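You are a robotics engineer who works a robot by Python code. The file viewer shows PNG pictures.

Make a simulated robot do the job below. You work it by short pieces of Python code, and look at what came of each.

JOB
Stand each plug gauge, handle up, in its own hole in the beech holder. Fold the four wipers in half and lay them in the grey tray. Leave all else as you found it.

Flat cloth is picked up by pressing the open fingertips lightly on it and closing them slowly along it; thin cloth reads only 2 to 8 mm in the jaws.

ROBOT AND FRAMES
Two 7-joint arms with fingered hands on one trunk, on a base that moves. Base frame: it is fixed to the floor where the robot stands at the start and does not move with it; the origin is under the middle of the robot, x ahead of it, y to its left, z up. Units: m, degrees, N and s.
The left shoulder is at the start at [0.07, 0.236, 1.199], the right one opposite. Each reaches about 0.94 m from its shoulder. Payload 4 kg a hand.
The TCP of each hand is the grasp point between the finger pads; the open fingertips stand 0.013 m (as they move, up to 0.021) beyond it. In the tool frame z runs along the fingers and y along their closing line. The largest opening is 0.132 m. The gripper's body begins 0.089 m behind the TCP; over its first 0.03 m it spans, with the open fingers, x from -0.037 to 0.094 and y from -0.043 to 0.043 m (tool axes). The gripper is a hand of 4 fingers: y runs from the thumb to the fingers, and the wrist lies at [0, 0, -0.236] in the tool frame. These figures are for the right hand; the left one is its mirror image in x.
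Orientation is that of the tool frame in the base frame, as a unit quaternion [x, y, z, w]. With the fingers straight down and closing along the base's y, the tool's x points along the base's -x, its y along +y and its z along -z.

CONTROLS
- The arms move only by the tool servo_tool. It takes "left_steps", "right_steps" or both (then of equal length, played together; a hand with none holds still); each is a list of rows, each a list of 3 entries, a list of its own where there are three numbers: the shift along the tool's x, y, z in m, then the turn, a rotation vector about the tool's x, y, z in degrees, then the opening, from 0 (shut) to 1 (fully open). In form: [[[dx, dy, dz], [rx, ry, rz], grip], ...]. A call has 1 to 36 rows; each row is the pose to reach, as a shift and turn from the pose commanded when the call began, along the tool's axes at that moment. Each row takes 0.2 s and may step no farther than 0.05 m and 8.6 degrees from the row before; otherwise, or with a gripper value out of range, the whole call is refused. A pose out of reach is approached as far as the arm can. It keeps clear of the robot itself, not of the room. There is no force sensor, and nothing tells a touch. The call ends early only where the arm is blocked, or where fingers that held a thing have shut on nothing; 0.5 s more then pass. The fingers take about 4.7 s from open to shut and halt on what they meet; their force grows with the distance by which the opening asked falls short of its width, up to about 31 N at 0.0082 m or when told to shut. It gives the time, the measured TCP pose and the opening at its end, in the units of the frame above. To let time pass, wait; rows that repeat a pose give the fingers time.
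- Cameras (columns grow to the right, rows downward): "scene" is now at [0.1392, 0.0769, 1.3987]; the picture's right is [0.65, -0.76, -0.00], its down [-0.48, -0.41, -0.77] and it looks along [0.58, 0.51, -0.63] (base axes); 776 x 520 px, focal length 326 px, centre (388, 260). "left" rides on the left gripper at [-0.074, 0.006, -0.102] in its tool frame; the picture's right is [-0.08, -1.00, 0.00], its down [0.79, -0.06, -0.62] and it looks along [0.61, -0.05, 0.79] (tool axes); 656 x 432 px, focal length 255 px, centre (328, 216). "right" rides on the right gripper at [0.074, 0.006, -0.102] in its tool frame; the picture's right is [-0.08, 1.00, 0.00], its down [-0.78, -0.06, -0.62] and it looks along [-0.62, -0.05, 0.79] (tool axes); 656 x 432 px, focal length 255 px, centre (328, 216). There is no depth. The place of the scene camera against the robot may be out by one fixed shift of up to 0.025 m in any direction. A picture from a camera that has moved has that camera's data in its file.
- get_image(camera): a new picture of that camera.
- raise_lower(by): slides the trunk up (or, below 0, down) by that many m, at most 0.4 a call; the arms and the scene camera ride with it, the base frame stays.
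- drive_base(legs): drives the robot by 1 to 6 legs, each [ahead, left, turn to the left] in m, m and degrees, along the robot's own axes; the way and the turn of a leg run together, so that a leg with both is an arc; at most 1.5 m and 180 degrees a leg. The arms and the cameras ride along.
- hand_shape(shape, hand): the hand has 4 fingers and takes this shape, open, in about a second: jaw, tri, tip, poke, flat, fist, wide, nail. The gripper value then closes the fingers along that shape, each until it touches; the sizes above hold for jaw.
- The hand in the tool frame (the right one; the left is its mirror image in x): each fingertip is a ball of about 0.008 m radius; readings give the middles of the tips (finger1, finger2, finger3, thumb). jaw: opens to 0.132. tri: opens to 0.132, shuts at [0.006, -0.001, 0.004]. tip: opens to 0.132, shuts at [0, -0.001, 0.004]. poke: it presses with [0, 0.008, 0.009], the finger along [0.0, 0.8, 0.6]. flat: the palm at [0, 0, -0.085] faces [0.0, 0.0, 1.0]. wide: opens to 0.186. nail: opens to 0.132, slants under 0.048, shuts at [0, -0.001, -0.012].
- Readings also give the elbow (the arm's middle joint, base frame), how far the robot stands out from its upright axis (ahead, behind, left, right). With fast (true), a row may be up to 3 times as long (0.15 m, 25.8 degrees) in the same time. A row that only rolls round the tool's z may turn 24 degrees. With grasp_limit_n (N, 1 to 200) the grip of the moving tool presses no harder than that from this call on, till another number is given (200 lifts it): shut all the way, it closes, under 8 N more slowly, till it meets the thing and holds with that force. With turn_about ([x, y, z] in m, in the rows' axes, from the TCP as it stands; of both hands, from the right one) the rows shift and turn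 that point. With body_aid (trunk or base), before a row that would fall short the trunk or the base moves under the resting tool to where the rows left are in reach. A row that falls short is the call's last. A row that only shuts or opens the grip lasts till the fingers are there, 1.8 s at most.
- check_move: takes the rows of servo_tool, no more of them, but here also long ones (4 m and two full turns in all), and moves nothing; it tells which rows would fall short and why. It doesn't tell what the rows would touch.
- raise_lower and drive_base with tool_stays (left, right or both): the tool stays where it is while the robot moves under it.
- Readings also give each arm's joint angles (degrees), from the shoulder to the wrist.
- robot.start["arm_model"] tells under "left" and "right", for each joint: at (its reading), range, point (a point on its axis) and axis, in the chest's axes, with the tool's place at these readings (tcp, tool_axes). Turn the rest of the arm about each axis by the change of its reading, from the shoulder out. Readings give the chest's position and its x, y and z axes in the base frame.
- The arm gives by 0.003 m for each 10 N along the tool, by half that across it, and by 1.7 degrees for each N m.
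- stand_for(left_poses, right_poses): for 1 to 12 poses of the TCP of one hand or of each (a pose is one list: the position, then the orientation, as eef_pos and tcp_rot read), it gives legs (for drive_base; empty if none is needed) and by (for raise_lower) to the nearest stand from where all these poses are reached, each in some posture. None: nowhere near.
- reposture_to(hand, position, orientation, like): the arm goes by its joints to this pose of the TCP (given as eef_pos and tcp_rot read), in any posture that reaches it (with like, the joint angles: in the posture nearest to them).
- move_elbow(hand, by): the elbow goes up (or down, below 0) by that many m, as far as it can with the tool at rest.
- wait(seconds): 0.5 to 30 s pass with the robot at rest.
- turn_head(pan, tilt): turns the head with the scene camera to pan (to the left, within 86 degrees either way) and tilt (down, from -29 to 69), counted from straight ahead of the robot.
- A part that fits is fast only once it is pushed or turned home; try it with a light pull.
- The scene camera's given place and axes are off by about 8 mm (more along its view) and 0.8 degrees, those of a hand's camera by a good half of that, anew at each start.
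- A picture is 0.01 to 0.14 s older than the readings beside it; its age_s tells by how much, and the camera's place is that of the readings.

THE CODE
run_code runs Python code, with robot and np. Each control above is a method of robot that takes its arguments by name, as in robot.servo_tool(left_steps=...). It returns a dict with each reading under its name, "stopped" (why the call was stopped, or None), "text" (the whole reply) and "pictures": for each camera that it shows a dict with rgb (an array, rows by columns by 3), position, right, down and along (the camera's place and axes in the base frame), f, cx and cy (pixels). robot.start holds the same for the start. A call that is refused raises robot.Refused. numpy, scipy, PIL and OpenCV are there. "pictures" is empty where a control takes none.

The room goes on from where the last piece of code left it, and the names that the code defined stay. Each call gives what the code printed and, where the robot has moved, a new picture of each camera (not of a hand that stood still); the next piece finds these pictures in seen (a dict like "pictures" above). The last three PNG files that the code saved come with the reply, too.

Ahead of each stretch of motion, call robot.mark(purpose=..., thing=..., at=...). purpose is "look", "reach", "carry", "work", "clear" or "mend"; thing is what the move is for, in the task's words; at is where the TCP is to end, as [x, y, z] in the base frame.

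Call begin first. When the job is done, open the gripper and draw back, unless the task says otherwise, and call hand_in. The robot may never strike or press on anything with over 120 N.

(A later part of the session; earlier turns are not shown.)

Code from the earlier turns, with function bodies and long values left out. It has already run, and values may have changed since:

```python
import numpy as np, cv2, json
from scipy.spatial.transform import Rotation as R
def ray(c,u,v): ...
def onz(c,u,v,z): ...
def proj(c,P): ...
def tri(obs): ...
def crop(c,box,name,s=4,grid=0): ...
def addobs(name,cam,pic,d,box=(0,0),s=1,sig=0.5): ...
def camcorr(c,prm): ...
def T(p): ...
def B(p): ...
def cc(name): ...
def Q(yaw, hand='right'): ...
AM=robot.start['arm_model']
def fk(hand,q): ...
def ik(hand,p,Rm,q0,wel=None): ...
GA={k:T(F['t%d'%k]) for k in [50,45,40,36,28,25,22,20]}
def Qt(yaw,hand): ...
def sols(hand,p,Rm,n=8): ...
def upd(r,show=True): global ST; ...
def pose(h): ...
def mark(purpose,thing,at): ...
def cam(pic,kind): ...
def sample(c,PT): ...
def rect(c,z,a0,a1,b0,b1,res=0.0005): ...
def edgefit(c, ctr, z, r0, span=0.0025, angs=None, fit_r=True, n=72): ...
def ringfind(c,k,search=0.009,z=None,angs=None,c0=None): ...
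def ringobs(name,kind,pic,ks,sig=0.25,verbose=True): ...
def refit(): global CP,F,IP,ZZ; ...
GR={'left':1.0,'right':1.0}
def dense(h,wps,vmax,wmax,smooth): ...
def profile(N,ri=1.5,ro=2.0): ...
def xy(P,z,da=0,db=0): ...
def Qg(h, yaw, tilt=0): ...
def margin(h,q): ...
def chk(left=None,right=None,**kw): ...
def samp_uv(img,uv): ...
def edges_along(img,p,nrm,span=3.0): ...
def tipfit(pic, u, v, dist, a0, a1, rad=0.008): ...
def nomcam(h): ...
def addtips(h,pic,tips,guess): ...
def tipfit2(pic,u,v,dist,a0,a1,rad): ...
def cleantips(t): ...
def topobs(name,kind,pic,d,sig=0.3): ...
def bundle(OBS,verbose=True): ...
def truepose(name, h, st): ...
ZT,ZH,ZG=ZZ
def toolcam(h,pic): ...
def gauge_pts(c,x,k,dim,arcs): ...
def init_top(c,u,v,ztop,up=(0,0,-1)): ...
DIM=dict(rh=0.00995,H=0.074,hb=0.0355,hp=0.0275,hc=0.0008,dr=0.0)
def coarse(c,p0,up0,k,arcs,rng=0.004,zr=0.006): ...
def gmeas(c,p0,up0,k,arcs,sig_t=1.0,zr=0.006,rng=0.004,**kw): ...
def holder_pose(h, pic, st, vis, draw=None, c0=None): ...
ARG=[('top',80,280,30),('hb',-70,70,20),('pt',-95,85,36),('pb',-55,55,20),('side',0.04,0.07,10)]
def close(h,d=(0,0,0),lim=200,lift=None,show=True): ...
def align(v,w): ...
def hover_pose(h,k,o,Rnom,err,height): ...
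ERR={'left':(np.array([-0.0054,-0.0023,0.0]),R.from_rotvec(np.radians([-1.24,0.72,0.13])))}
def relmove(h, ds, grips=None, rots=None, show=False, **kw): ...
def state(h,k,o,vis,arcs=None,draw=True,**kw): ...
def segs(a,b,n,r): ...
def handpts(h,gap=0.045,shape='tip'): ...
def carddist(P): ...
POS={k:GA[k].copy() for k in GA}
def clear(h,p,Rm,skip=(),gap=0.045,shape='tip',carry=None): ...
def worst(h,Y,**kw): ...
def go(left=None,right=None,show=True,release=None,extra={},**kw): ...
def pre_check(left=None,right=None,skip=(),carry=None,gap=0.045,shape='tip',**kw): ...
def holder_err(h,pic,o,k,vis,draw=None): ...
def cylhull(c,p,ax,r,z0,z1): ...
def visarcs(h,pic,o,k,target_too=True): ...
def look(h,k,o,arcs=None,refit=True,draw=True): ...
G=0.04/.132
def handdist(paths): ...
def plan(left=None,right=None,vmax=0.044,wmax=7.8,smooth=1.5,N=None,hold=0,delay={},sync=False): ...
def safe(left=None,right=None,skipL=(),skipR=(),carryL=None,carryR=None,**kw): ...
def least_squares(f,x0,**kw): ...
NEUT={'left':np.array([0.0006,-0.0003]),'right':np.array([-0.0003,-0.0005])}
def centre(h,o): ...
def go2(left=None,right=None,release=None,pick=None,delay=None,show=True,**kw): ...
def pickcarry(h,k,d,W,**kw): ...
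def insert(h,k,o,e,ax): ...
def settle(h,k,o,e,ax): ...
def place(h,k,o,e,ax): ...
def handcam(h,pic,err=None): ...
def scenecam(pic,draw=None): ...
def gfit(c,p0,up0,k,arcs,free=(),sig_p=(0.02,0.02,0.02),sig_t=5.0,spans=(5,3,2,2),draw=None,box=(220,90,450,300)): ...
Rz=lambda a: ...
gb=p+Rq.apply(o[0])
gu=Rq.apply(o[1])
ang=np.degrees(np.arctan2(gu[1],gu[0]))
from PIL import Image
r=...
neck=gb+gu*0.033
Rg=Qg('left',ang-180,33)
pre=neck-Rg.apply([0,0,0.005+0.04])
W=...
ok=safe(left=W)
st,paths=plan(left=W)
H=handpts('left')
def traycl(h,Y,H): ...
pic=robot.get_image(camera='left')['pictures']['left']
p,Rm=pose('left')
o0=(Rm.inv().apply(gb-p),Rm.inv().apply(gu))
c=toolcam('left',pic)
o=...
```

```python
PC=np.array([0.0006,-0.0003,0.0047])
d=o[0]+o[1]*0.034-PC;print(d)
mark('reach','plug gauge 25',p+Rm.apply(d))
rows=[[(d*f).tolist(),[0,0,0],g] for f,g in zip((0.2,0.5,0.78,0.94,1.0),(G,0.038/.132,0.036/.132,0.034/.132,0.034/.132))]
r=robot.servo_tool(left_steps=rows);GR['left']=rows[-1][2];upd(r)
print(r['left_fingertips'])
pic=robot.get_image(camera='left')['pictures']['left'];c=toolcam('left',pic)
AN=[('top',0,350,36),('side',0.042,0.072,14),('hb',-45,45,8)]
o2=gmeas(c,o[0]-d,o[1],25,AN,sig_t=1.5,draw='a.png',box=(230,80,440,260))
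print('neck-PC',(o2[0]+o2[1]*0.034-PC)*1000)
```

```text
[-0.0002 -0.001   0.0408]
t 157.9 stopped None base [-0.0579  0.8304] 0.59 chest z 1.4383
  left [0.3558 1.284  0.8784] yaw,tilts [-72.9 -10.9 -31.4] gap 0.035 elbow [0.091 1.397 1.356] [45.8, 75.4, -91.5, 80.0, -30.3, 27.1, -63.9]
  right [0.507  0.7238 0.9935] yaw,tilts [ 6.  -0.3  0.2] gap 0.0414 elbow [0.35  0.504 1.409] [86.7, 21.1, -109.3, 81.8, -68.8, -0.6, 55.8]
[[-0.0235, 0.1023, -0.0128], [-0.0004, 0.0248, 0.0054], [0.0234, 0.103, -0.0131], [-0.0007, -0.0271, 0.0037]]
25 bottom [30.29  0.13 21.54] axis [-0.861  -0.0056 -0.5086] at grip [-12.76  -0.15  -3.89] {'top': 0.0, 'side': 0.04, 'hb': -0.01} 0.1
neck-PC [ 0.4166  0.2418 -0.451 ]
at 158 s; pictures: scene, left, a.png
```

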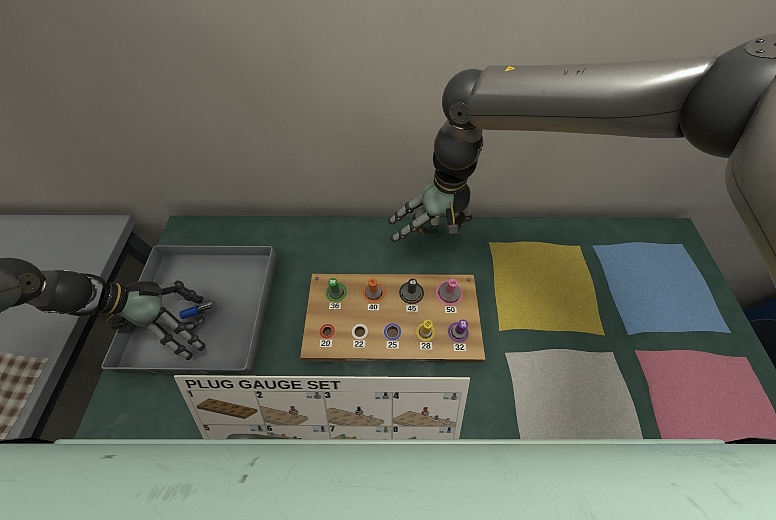

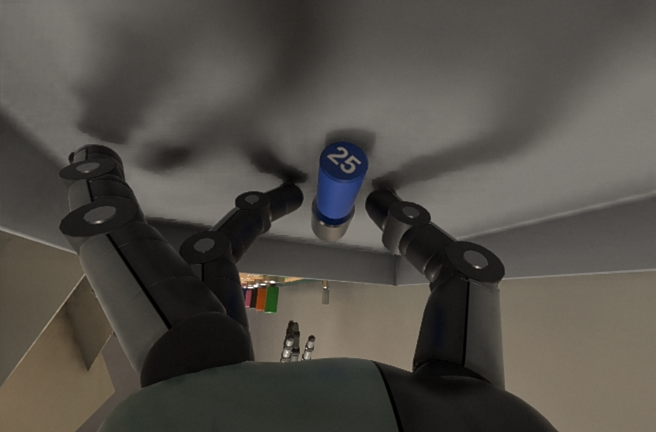

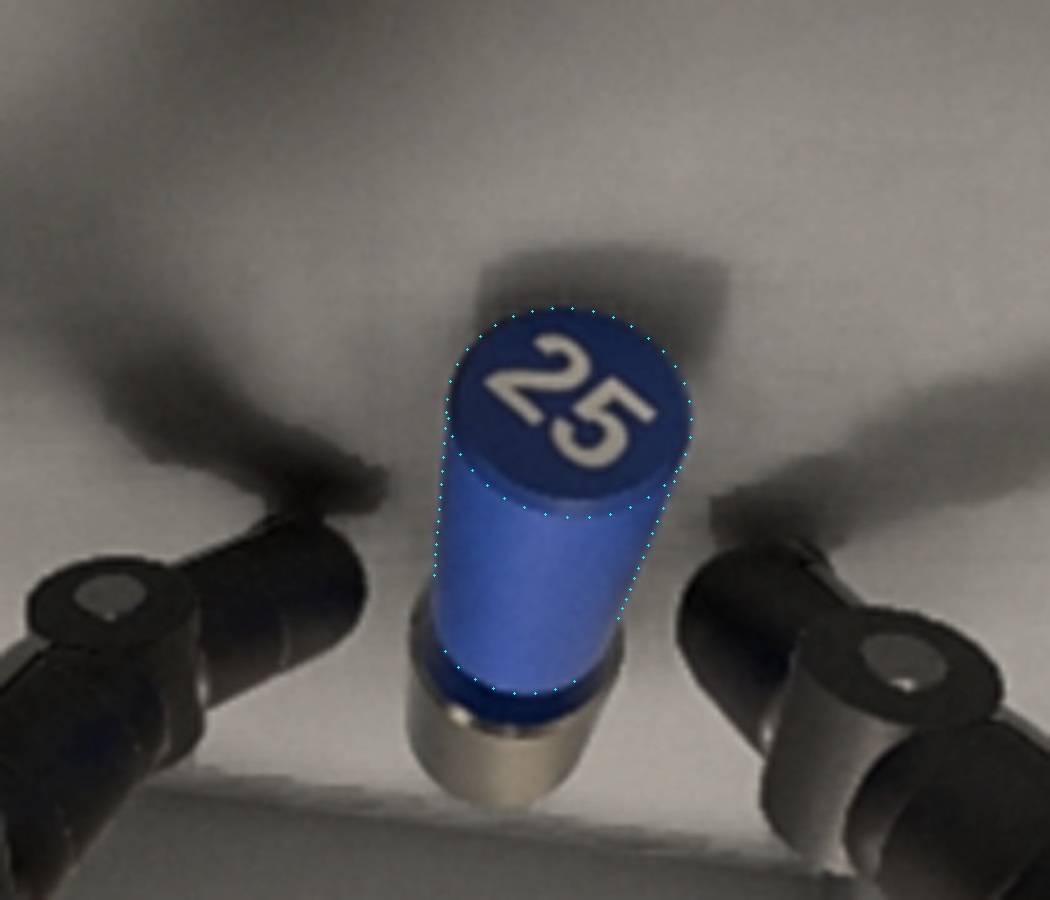

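```python
z=[0,0,0]
r=robot.servo_tool(left_steps=[[z,z,0.0],[z,z,0.0]],grasp_limit_n=7);GR['left']=0.0;upd(r)
print(r['left_fingertips'])
pic=robot.get_image(camera='left')['pictures']['left'];c=toolcam('left',pic)
o3=gmeas(c,o2[0],o2[1],25,AN,sig_t=2,draw='a.png',box=(230,80,440,260))
print('neck-PC',(o3[0]+o3[1]*0.034-PC)*1000)
```

```text
t 160.0 stopped None base [-0.0579  0.8304] 0.59 chest z 1.4383
  left [0.3545 1.2839 0.8782] yaw,tilts [-72.8 -10.7 -31.5] gap 0.0178 elbow [0.091 1.397 1.356] [45.9, 75.4, -91.5, 80.0, -30.6, 27.2, -63.9]
  right [0.5068 0.7238 0.9935] yaw,tilts [ 6.  -0.3  0.2] gap 0.0414 elbow [0.35  0.504 1.409] [86.7, 21.0, -109.3, 81.8, -68.8, -0.6, 55.9]
[[-0.0226, 0.092, -0.0041], [0.0002, 0.0142, 0.005], [0.0235, 0.0892, -0.0023], [0.0001, -0.0188, 0.0027]]
25 bottom [30.03 -1.81 21.61] axis [-0.8597  0.0103 -0.5107] at grip [-12.96  -1.3   -3.93] {'top': -0.06, 'side': 0.11, 'hb': -0.11} 0.19
neck-PC [ 0.1985 -1.1614 -0.4596]
at 160 s; pictures: scene, left, a.png
```

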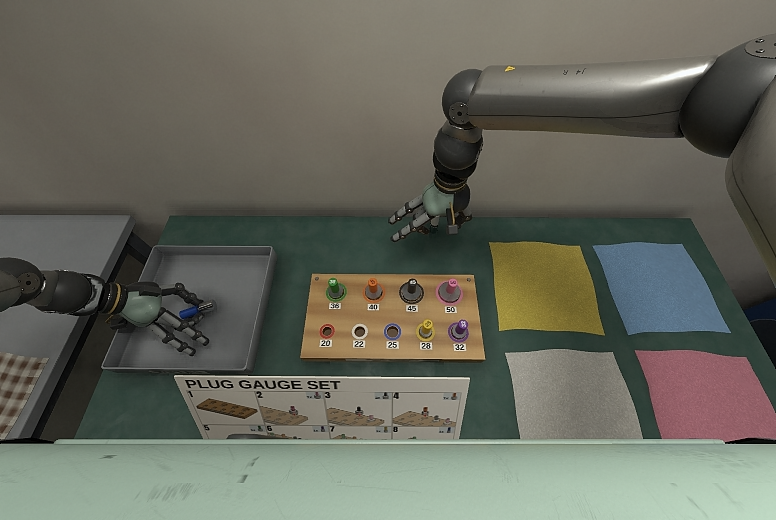

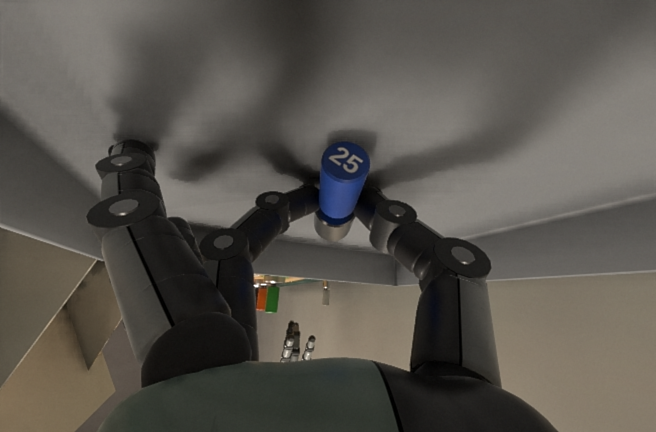

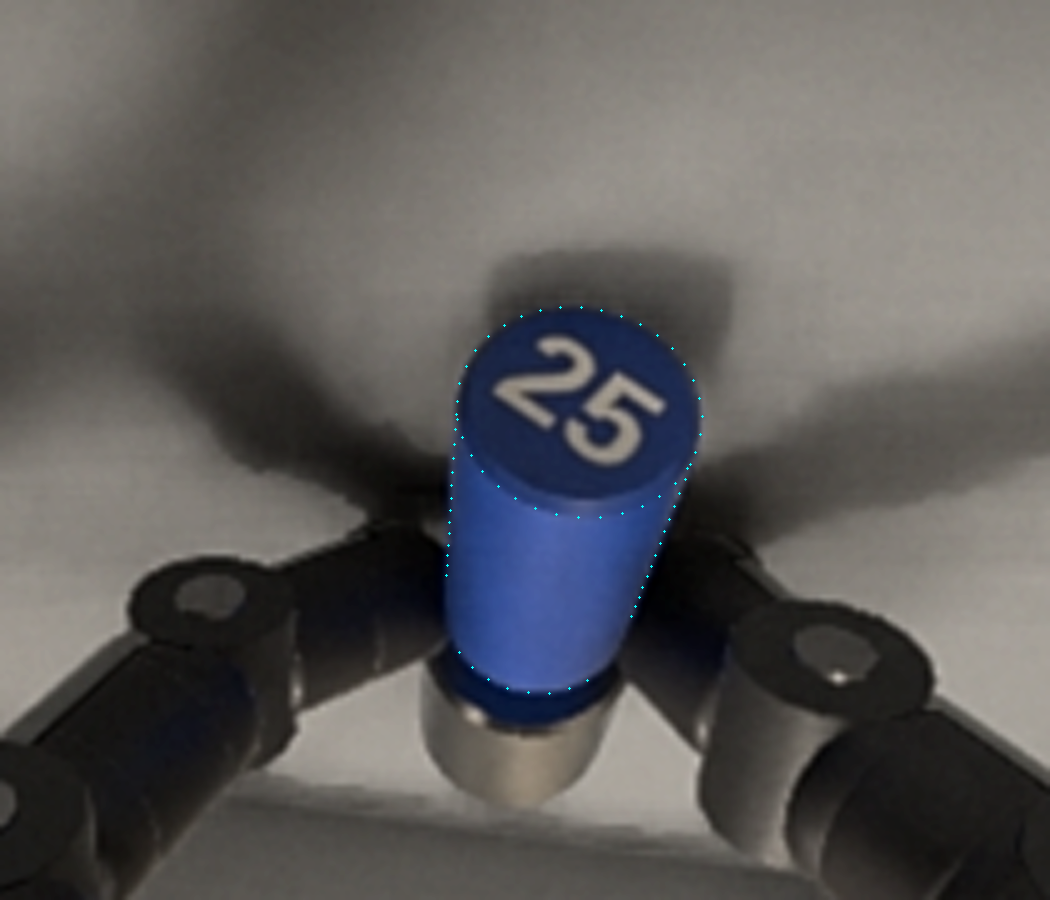

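```python
p,Rm=pose('left')
mark('mend','plug gauge 25',p+[0,0,0.035])
relmove('left',[[0,0,h] for h in (0,0.002,0.007,0.015,0.026,0.035)],show=True,grasp_limit_n=12)
print(ST['left_fingertips'])
pic=robot.get_image(camera='left')['pictures']['left'];c=toolcam('left',pic)
o4=gmeas(c,o3[0],o3[1],25,AN+[('pb',-70,70,12)],sig_t=4,draw='a.png',box=(230,80,440,260))
print('neck-PC',(o4[0]+o4[1]*0.034-PC)*1000)
```

```text
t 161.7 stopped None base [-0.0579  0.8304] 0.59 chest z 1.4383
  left [0.3555 1.2838 0.9124] yaw,tilts [-72.8 -10.8 -31.5] gap 0.0166 elbow [0.077 1.406 1.376] [48.2, 79.5, -89.8, 85.4, -34.1, 26.0, -63.1]
  right [0.5072 0.7239 0.9935] yaw,tilts [ 6.  -0.3  0.2] gap 0.0414 elbow [0.35  0.504 1.409] [86.7, 21.1, -109.3, 81.8, -68.8, -0.6, 55.8]
[[-0.0231, 0.0782, 0.0036], [0.0002, 0.0142, 0.005], [0.0238, 0.0781, 0.0033], [-0.0002, -0.0181, 0.0025]]
25 bottom [29.98 -1.72 22.95] axis [-0.8491  0.0163 -0.528 ] at grip [-12.47  -0.9   -3.45] {'top': -0.03, 'side': 0.03, 'hb': -0.09, 'pb': -0.02} 0.13
neck-PC [ 0.514  -0.8652  0.2982]
at 162 s; pictures: scene, left, a.png
```

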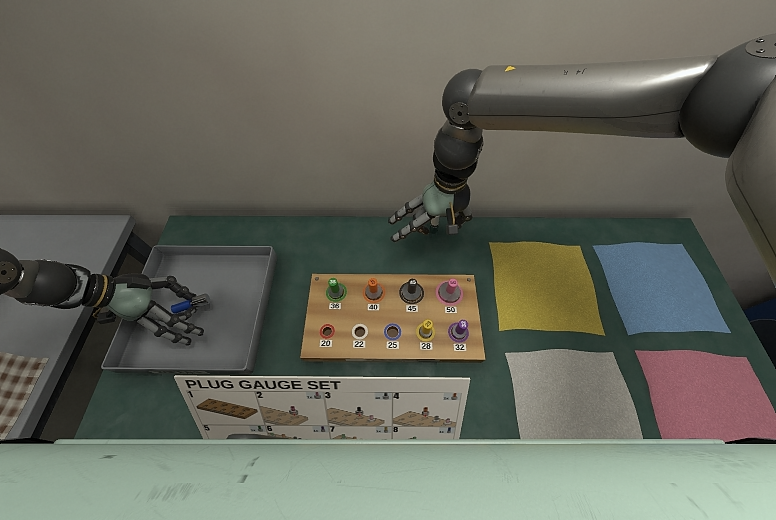

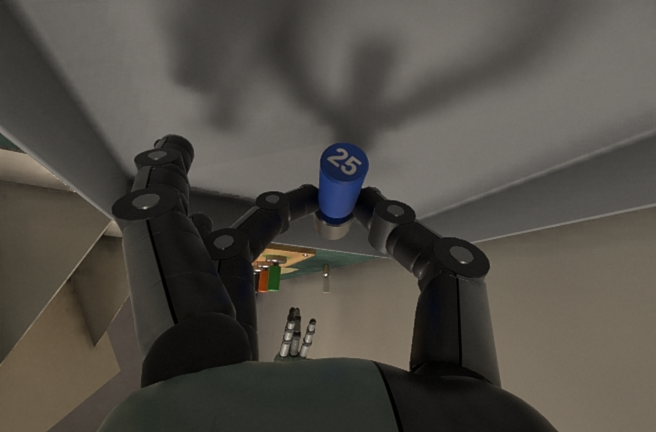

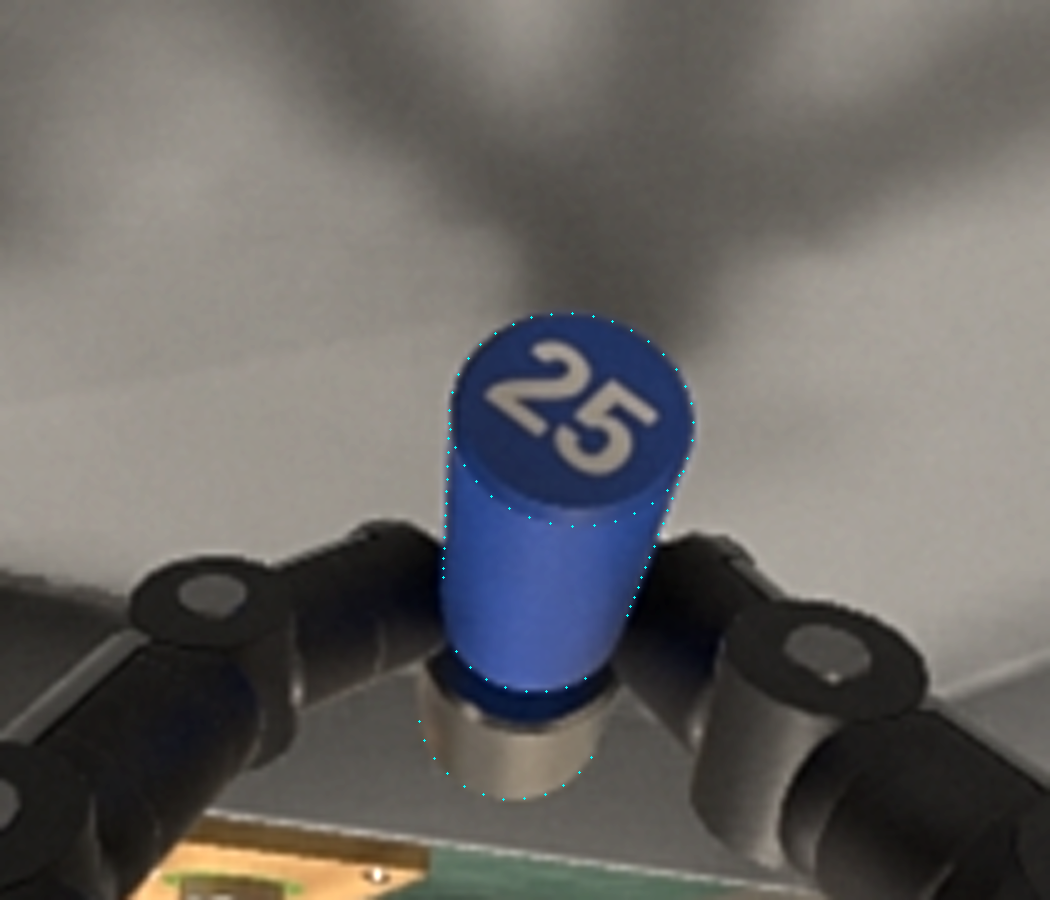

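```python
p,Rm=pose('left')
Rn=Qg('left',112,-58);Rf=align(Rn.apply(o4[1]),np.array([0,0,1.]))*Rn
pf=np.array([0.366,1.268,0.8645+0.012])-Rf.apply(o4[0]);print(pf)
z0=Rm.apply([0,0,1]);z1=Rf.apply([0,0,1]);Sw=align(z0,z1)
tw=np.degrees(((Sw*Rm).inv()*Rf).as_rotvec());print(tw)
roll=tw[2] if tw[2]<0 else tw[2]-360
W=[]
for f in (0.17,0.33,0.5,0.67,0.83,1.0):
    Rr=R.from_rotvec(Sw.as_rotvec()*f)*Rm*R.from_euler('z',roll*f,degrees=True)
    W.append((p+(pf-p)*f+[0,0,0.022*np.sin(np.pi*f)],Rr,0.0))
ok=safe(left=W);st,paths=plan(left=W)
Hg=np.r_[handpts('left',0.017),[np.r_[o4[0]+o4[1]*t,0.0125] for t in (0.008,0.02,0.05,0.07)]]
print([traycl('left',[y],Hg).tolist() for y in paths['left']])
if ok:
    mark('mend','plug gauge 25',pf)
    go(left=W)
    pic=robot.get_image(camera='left')['pictures']['left'];c=toolcam('left',pic)
    o5=gmeas(c,o4[0],o4[1],25,AN+[('pb',-70,70,12)],sig_t=4,draw='a.png',box=(230,80,440,260))
    p,Rm=pose('left');print('bottom',p+Rm.apply(o5[0]),'axis',Rm.apply(o5[1]),ST['left_fingertips'])
```

```text
[0.3657 1.2718 0.9141]
[ -0.      -0.     179.4847]
rows 25 left hand would fall short: row 25 (row 25: joint 3, 7 at its end (1 is at the shoulder); short by 0.002 m and 29.0 degrees; another posture of the arm reaches the last pose; with body_aid the robot looks for a place from which the rows are in reach) {'left': {}} hands 382.0
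[[27.0, 20.0], [35.0, 26.0], [37.0, 35.0], [40.0, 47.0], [42.0, 59.0], [43.0, 60.0], [44.0, 62.0], [45.0, 66.0], [45.0, 71.0], [45.0, 71.0], [46.0, 72.0], [44.0, 73.0], [42.0, 75.0], [40.0, 76.0], [37.0, 75.0], [34.0, 73.0], [31.0, 70.0], [28.0, 66.0], [24.0, 63.0], [21.0, 59.0], [17.0, 49.0], [14.0, 42.0], [11.0, 39.0], [8.0, 41.0], [7.0, 43.0]]
at 162 s; pictures: scene
```

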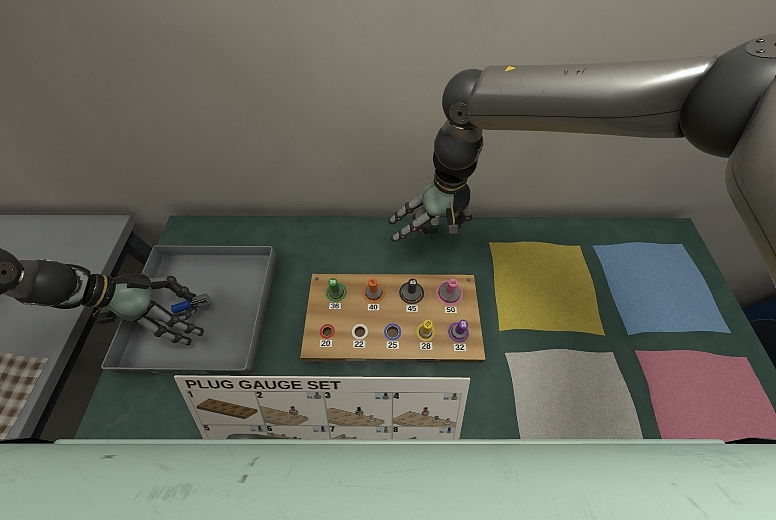

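```python
print([rw[1] for rw in st['left_steps'][-4:]])
_plan=plan
def plan(*a,**k):
    out,paths=_plan(*a,**k)
    for rows in out.values():
        prev=np.zeros(3)
        for i,rw in enumerate(rows):
            v=np.array(rw[1]);n=np.linalg.norm(v)
            if n>90:
                v2=v*(1-360/n)
                if np.linalg.norm(v2-prev)<np.linalg.norm(v-prev): v=v2
            rows[i]=[rw[0],v.round(3).tolist(),rw[2]];prev=v
    return out,paths
st,paths=plan(left=W);print([rw[1] for rw in st['left_steps'][-4:]])
print(robot.check_move(**st)['text'])
print(robot.check_move(left_steps=st['left_steps'][:-1])['text'])
print(AM['left']['range'])
```

```text
[[-31.943, 6.87, -160.818], [-35.118, 5.226, -167.897], [-37.873, 3.731, -173.781], [38.823, -3.062, 175.221]]
[[-31.943, 6.87, -160.818], [-35.118, 5.226, -167.897], [-37.873, 3.731, -173.781], [-39.041, 3.079, -176.204]]
every row is in reach
left fingertips at the last pose, as now bent (base frame): [[0.682, 1.454, 0.933], [0.621, 1.431, 0.912], [0.669, 1.476, 0.894], [0.592, 1.416, 0.912]]
every row is in reach
left fingertips at the last pose, as now bent (base frame): [[0.681, 1.451, 0.937], [0.621, 1.431, 0.913], [0.671, 1.475, 0.898], [0.592, 1.417, 0.912]]
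[[-66.0, 170.0], [-23.0, 147.0], [-147.0, 147.0], [2.0, 144.0], [-84.0, 84.0], [-115.0, 115.0], [-172.0, 172.0]]
at 162 s; pictures: scene
```

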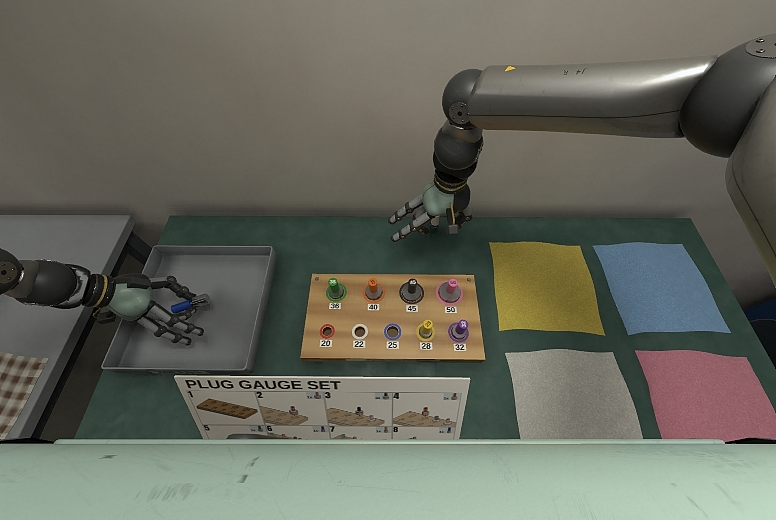

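```python
p,Rm=pose('left')
Rn=Qg('left',106,-58);Rf=align(Rn.apply(o4[1]),np.array([0,0,1.]))*Rn
pf=np.array([0.366,1.268,0.8645+0.014])-Rf.apply(o4[0]);print(pf)
z0=Rm.apply([0,0,1]);z1=Rf.apply([0,0,1]);Sw=align(z0,z1)
tw=np.degrees(((Sw*Rm).inv()*Rf).as_rotvec());print(tw)
roll=tw[2] if tw[2]<0 else tw[2]-360
W=[]
for f in (0.17,0.33,0.5,0.67,0.83,1.0):
    Rr=R.from_rotvec(Sw.as_rotvec()*f)*Rm*R.from_euler('z',roll*f,degrees=True)
    W.append((p+(pf-p)*f+[0,0,0.022*np.sin(np.pi*f)],Rr,0.0))
ok=safe(left=W);st,paths=plan(left=W);print(np.linalg.norm(st['left_steps'][-1][1]))
if ok and np.linalg.norm(st['left_steps'][-1][1])<179:
    mark('mend','plug gauge 25',pf)
    go(left=W)
    pic=robot.get_image(camera='left')['pictures']['left'];c=toolcam('left',pic)
    o5=gmeas(c,o4[0],o4[1],25,AN+[('pb',-70,70,12)],sig_t=4,draw='a.png',box=(230,80,440,260))
    p,Rm=pose('left');print('bottom',p+Rm.apply(o5[0]),'axis',Rm.apply(o5[1]),ST['left_fingertips'])
```

```text
[0.3661 1.2718 0.9161]
[   0.       -0.     -176.2168]
rows 25 every row is in reach {'left': {}} hands 383.0
176.3073475184741
t 167.2 stopped None base [-0.0579  0.8304] 0.59 chest z 1.4394
  left [0.3665 1.2722 0.9159] yaw,tilts [ 97.7 -14.1 -56.8] gap 0.0162 elbow [0.101 1.375 1.299] [29.2, 65.8, -65.2, 56.3, -49.2, 57.3, 90.5]
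  right [0.5072 0.724  0.9934] yaw,tilts [ 6.  -0.3  0.2] gap 0.0414 elbow [0.35  0.504 1.41 ] [86.6, 21.1, -109.3, 81.8, -68.7, -0.6, 55.8]
25 bottom [29.93 -1.32 22.55] axis [-0.8508  0.0134 -0.5253] at grip [-12.61  -0.65  -3.72] {'top': 0.11, 'side': 0.08, 'hb': -0.09, 'pb': 0.08} 0.15
bottom [0.3668 1.2689 0.8785] axis [-0.0046 -0.008   1.    ] [[-0.0231, 0.0782, 0.0036], [0.0002, 0.0142, 0.005], [0.0238, 0.0781, 0.0033], [-0.0002, -0.0181, 0.0025]]
at 167 s; pictures: scene, left, a.png
```

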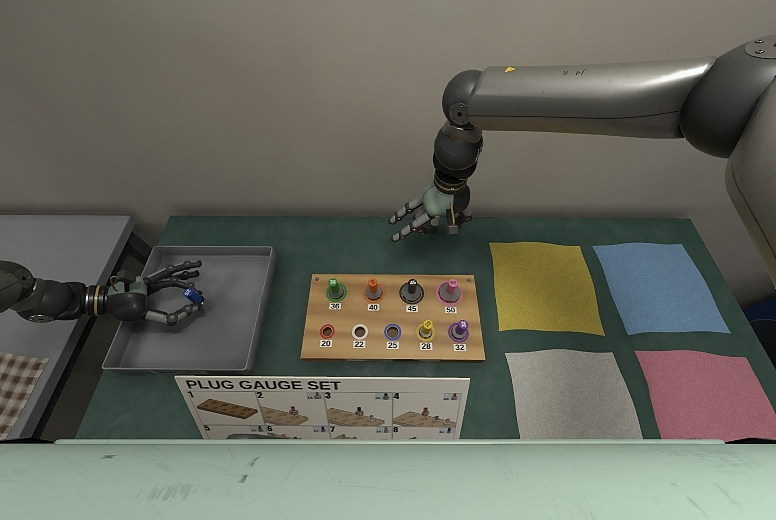

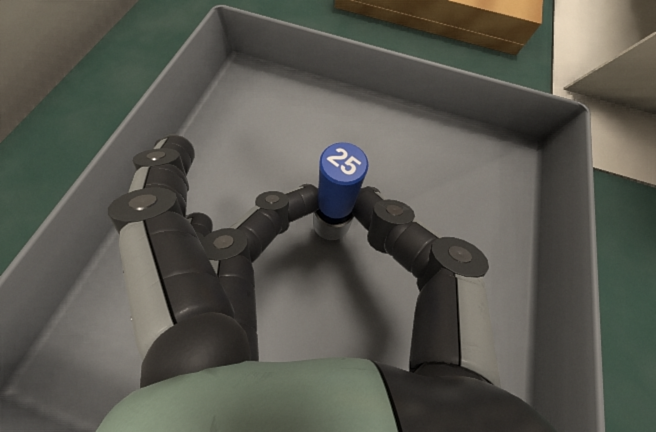

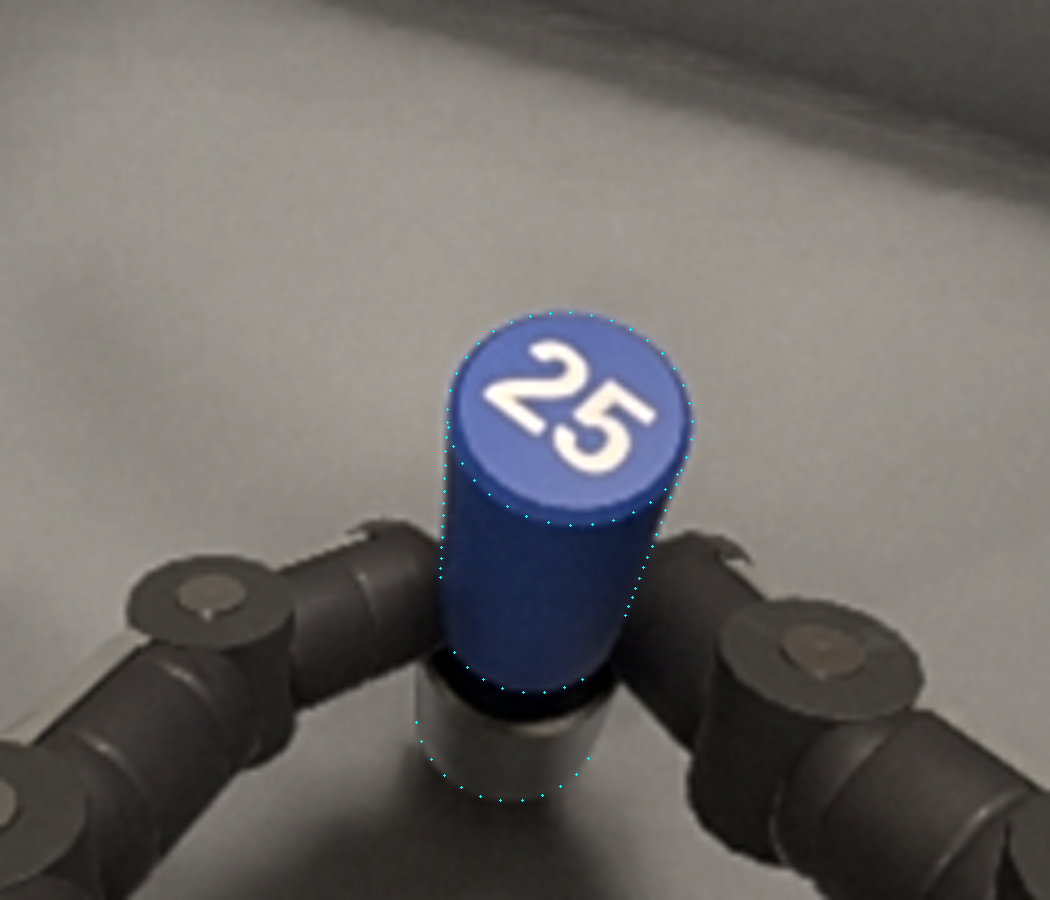

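```python
p,Rm=pose('left');p_h=p.copy()
mark('mend','plug gauge 25',p-[0,0,0.0165])
relmove('left',[[0,0,-h] for h in (0.005,0.010,0.0135,0.0155,0.0165)],show=True)
pic=robot.get_image(camera='left')['pictures']['left'];c=toolcam('left',pic)
o6=gmeas(c,o5[0],o5[1],25,AN+[('pb',-70,70,12)],sig_t=4,draw='a.png',box=(230,80,440,260))
p,Rm=pose('left');print('bottom',p+Rm.apply(o6[0]),'axis',Rm.apply(o6[1]),ST['left_fingertips'],p-p_h)
```

```text
t 168.5 stopped None base [-0.0579  0.8304] 0.59 chest z 1.4393
  left [0.3668 1.2723 0.9013] yaw,tilts [ 97.7 -14.1 -57. ] gap 0.0162 elbow [0.113 1.366 1.289] [31.3, 63.0, -69.0, 51.4, -49.0, 59.5, 88.8]
  right [0.507  0.7236 0.9935] yaw,tilts [ 6.  -0.3  0.2] gap 0.0414 elbow [0.35  0.504 1.41 ] [86.6, 21.0, -109.3, 81.7, -68.7, -0.6, 55.8]
25 bottom [29.65 -1.58 22.5 ] axis [-0.8498  0.0227 -0.5266] at grip [-12.84  -0.45  -3.83] {'top': 0.14, 'side': 0.09, 'hb': -0.05, 'pb': 0.11} 0.14
bottom [0.3669 1.2687 0.8642] axis [ 0.0036 -0.      1.    ] [[-0.0231, 0.0782, 0.0036], [0.0002, 0.0142, 0.005], [0.0238, 0.0781, 0.0033], [-0.0002, -0.0181, 0.0025]] [ 0.0003  0.0002 -0.0146]
at 168 s; pictures: scene, left, a.png
```

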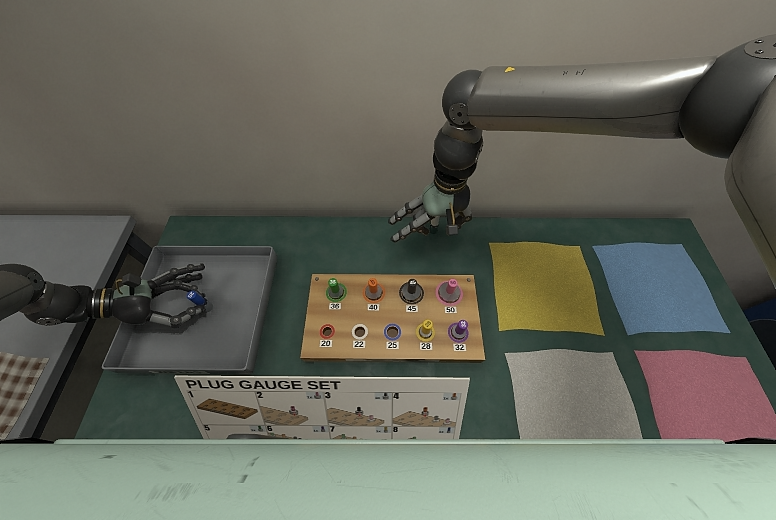

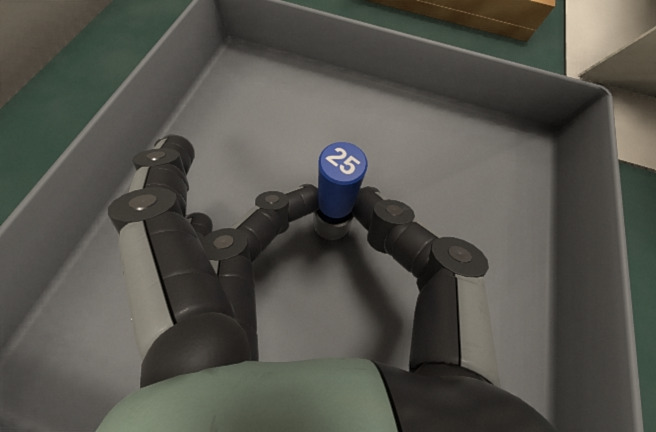

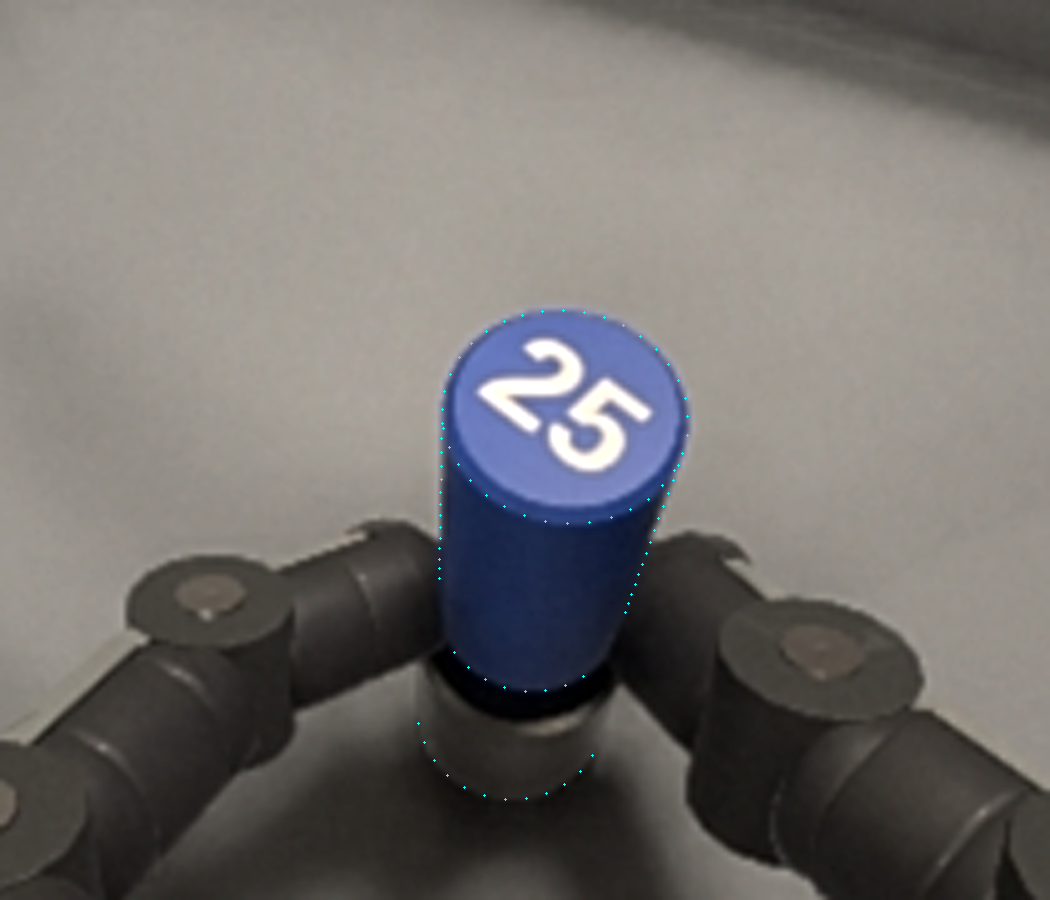

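```python
g25=p+Rm.apply(o6[0]);POS[25]=xy(g25,0.8645+0.075)
tgt=xy(g25,0.8645+0.054)
G2=0.044/.132
W=[(xy(g25,0.93)+[-0.002,0.010,0.002],Qg('left',102,-46),G2),(xy(g25,0.966)+[0,0.004,0],Qg('left',70,-22),G2),(xy(g25,0.962),Qg('left',32,-3),G2),(xy(g25,0.945),Qt(20,'left'),G2,0.02),(tgt,Qt(20,'left'),G,0.014)]
g0=GR['left'];GR['left']=G2
ok=safe(left=W,skipL=(25,));st,paths=plan(left=W);GR['left']=g0
Hh=handpts('left',0.044)
def gcl(Y,H,g,ztop):
    m=[]
    for y in Y:
        P=y[:3]+R.from_quat(y[3:]).apply(H[:,:3])
        m.append((np.hypot(np.maximum(np.linalg.norm(P[:,:2]-g[:2],axis=1)-0.01,0),np.maximum(P[:,2]-ztop,0))-H[:,3]).min())
    return (np.array(m)*1000).round(0)
print(gcl(paths['left'],Hh,g25,0.9395),traycl('left',paths['left'],Hh))
if ok:
    mark('mend','plug gauge 25',tgt)
    go(left=W,release=('left',G2))
    pic=robot.get_image(camera='left')['pictures']['left'];c=toolcam('left',pic)
    p,Rm=pose('left')
    o=gmeas(c,Rm.inv().apply(g25-p),Rm.inv().apply([0,0,1]),25,ARG,sig_t=1.5,rng=0.006,draw='a.png')
    print(centre('left',o)*1000,ST['left_fingertips'])
```

```text
rows 18 every row is in reach {'left': {}} hands 340.0
[10. 11. 11. 10. 11. 13. 17. 19. 19. 19. 19. 18. 17. 14. 11. 11. 11. 11.] [16. 21.]
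t 173.8 stopped None base [-0.0579  0.8304] 0.59 chest z 1.4396
  left [0.3664 1.2678 0.9164] yaw,tilts [20.   0.1  0.2] gap 0.0406 elbow [0.136 1.382 1.353] [54.4, 68.7, -82.5, 96.2, -65.2, -15.2, 42.8]
  right [0.5071 0.724  0.9934] yaw,tilts [ 6.  -0.3  0.2] gap 0.0414 elbow [0.35  0.504 1.41 ] [86.6, 21.0, -109.3, 81.8, -68.7, -0.7, 55.9]
25 bottom [ 2.63 -3.17 52.09] axis [ 0.0115  0.0066 -0.9999] at grip [ 3.21 -2.84  2.1 ] {'top': -0.02, 'hb': 0.12, 'pt': -0.96, 'pb': 0.07, 'side': -0.05} 0.16
[ 2.5951 -2.5462  0.    ] [[-0.0226, 0.1029, -0.0125], [0.0006, 0.0276, 0.0054], [0.0228, 0.0979, -0.0084], [-0.0011, -0.0297, 0.0033]]
at 174 s; pictures: scene, left, a.png
```

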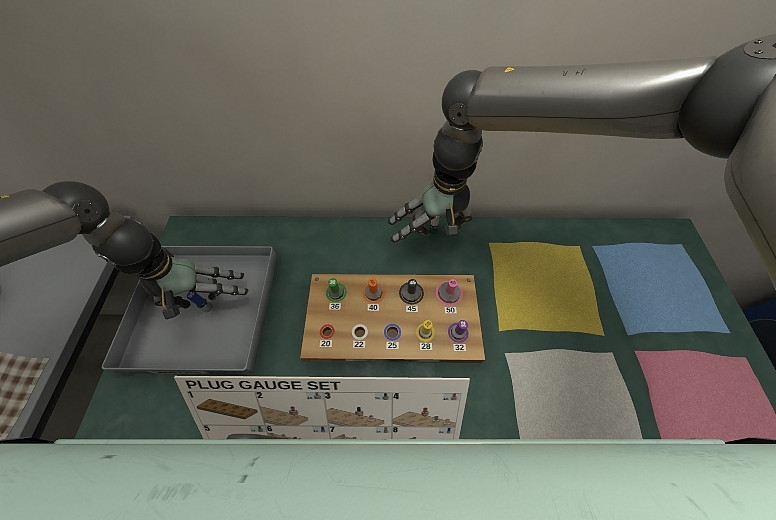

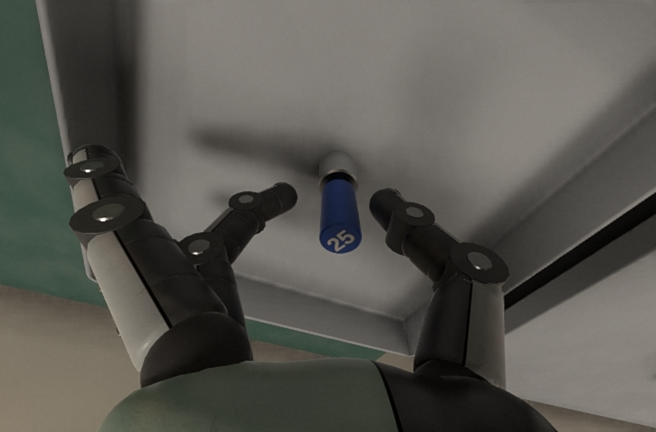

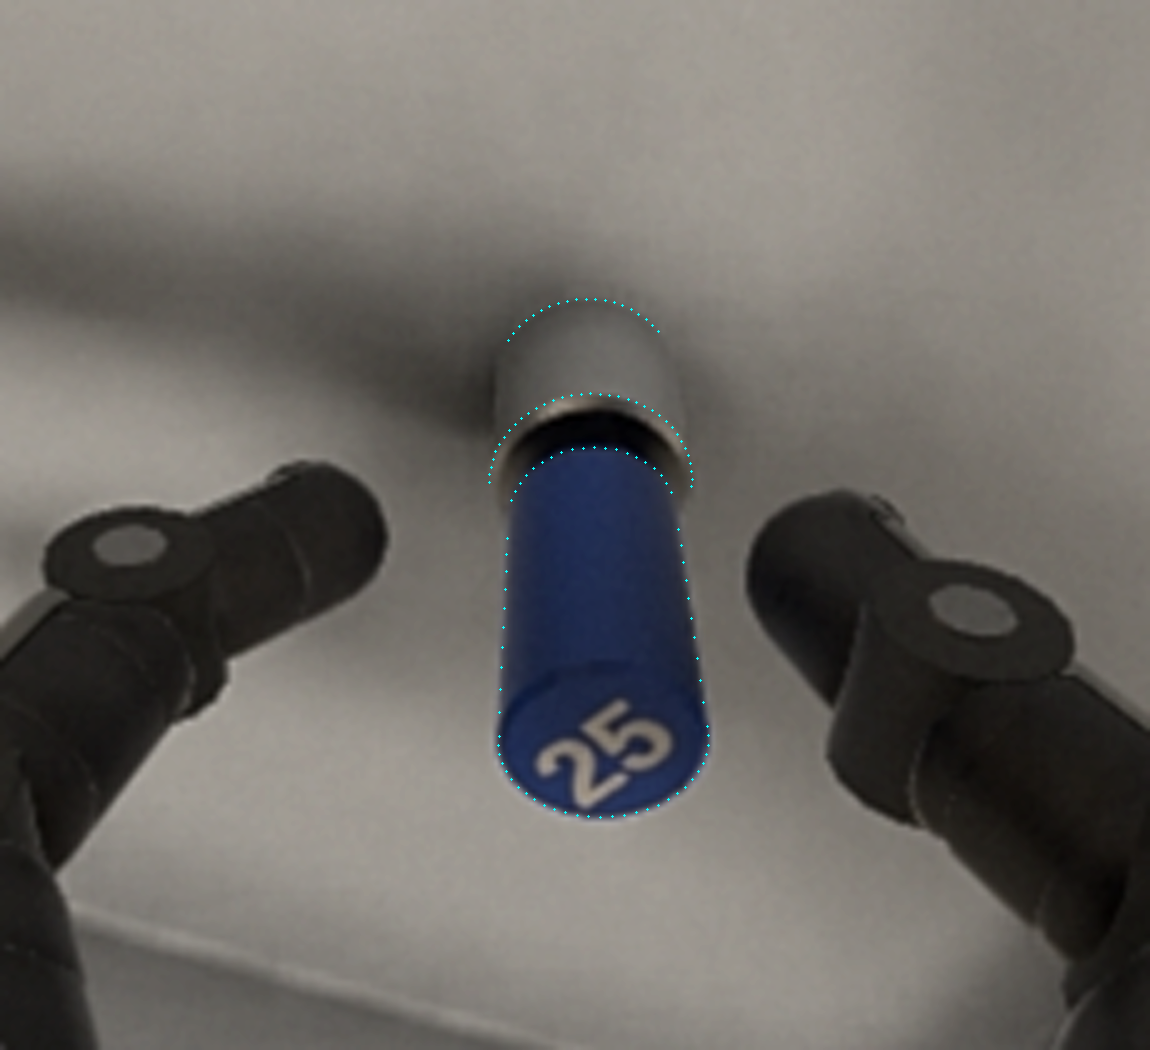

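```python
def softclose(h,k,o,yaim=-0.0012):
    d=centre(h,o);d[1]+=NEUT[h][1]-yaim;d[2]=np.clip(o[0][2]-0.054,-0.004,0.004)
    p,Rm=pose(h);mark('reach','plug gauge %d'%k,p+Rm.apply(d));z=[0,0,0];dl=d.tolist()
    g=0.034/.132
    r=robot.servo_tool(**{h+'_steps':[[dl,z,g],[dl,z,g],[dl,z,0.0],[dl,z,0.0]]},grasp_limit_n=7);GR[h]=0.0;upd(r)
    print(r[h+'_fingertips'])
    pic=robot.get_image(camera=h)['pictures'][h]
    return gmeas(toolcam(h,pic),o[0]-d,o[1],k,ARG,sig_t=2,draw='a.png')
o=softclose('left',25,o)
```

```text
t 176.3 stopped None base [-0.0579  0.8304] 0.59 chest z 1.4396
  left [0.3679 1.2702 0.9185] yaw,tilts [20.   0.   0.2] gap 0.0141 elbow [0.137 1.383 1.354] [54.6, 68.8, -82.3, 95.8, -65.5, -14.9, 42.4]
  right [0.507  0.7239 0.9935] yaw,tilts [ 6.  -0.3  0.2] gap 0.0414 elbow [0.35  0.504 1.41 ] [86.6, 21.0, -109.3, 81.8, -68.7, -0.7, 55.9]
[[-0.023, 0.089, -0.0004], [-0.0006, 0.0155, 0.0047], [0.0228, 0.0939, -0.0045], [0.0004, -0.0186, 0.0042]]
25 bottom [ 0.08 -1.71 53.77] axis [ 0.0051  0.0243 -0.9997] at grip [ 0.34 -0.5   3.79] {'top': -0.02, 'hb': 0.16, 'pt': -0.54, 'pb': 0.08, 'side': -0.21} 0.19
at 176 s; pictures: scene, left, a.png
```

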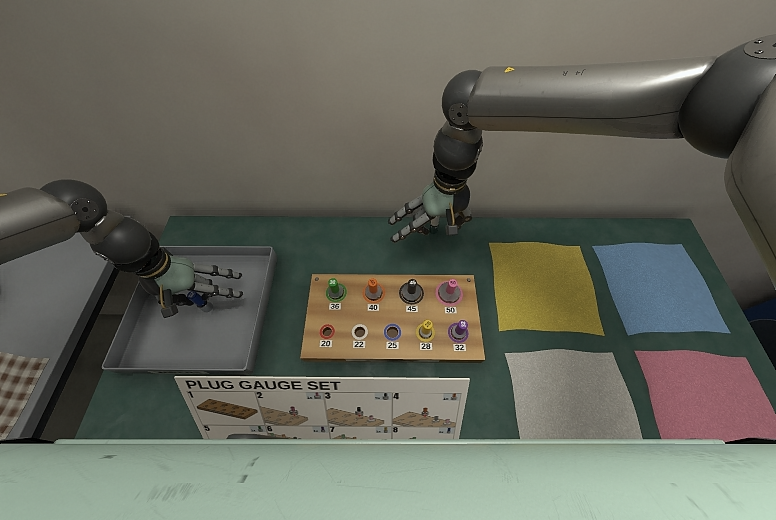

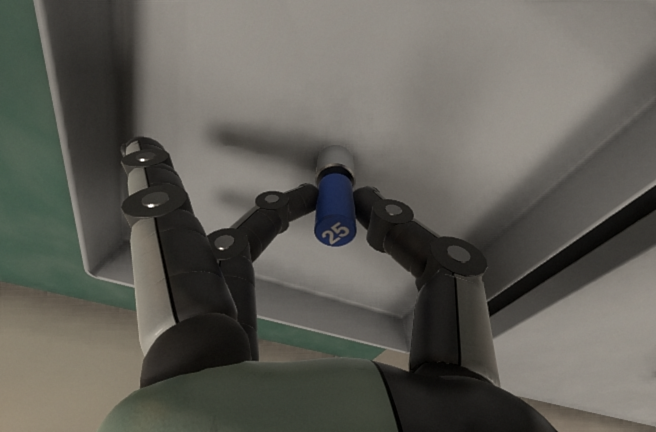

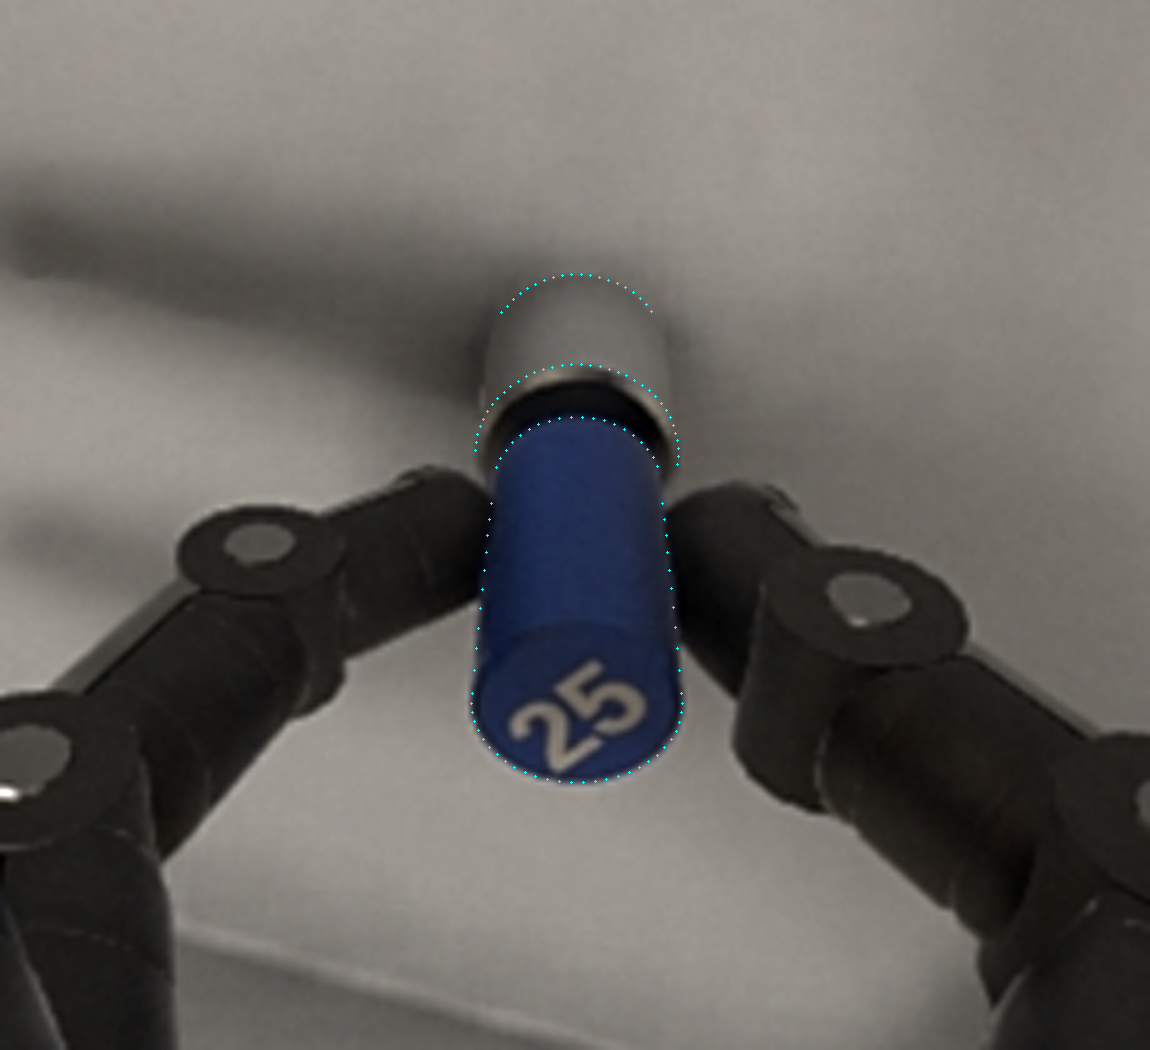

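```python
p,Rm=pose('left');POS.pop(25,None)
mark('carry','plug gauge 25',p+[0,0,0.022])
relmove('left',[[0,0,h] for h in (0,0.002,0.007,0.015,0.022)],show=True,grasp_limit_n=14)
print(ST['left_fingertips'])
pic=robot.get_image(camera='left')['pictures']['left']
oL=gmeas(toolcam('left',pic),o[0],o[1],25,ARG,sig_t=3,draw='a.png')
ph,Rh=hover_pose('left',25,oL,Qt(-50,'left'),ERR['left'],0.008)
p,Rm=pose('left')
WL=[(p+[0,-0.005,0.04],None,0.0),(np.array([0.315,1.13,1.0]),Qt(-15,'left'),0.0),(np.array([0.305,0.92,1.012]),Qt(-46,'left'),0.0),(ph+[0,0,0.035],Rh,0.0),(ph,Rh,0.0,0.015)]
t22=xy(GA[22],ZT+0.054)-[0,0.006,-0.002]
WR=[(xy(t22,0.975),Qt(0,'right'),G,0.02),(t22,Qt(0,'right'),G,0.012)]
safe(left=WL,right=WR,skipR=(22,),carryL=25,vmax=0.038)
```

```text
t 177.8 stopped None base [-0.0579  0.8304] 0.59 chest z 1.4396
  left [0.3683 1.2703 0.9404] yaw,tilts [20.   0.   0.2] gap 0.0134 elbow [0.132 1.386 1.363] [56.2, 70.2, -81.0, 98.4, -68.5, -14.4, 44.0]
  right [0.5071 0.7239 0.9934] yaw,tilts [ 6.  -0.3  0.2] gap 0.0414 elbow [0.35  0.504 1.41 ] [86.6, 21.0, -109.3, 81.8, -68.7, -0.7, 55.9]
[[-0.0237, 0.0798, 0.0038], [-0.0004, 0.0141, 0.0046], [0.023, 0.0794, 0.0039], [0.0, -0.0168, 0.003]]
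25 bottom [ 0.12 -2.07 53.4 ] axis [-0.0016  0.0351 -0.9994] at grip [ 0.04 -0.32  3.43] {'top': -0.0, 'hb': 0.16, 'pt': -0.94, 'pb': 0.07, 'side': -0.1} 0.2
rows 18 every row is in reach {'left': {28: 23}, 'right': {'wall': 21}} hands 174.0
at 178 s; pictures: scene, left, a.png
```

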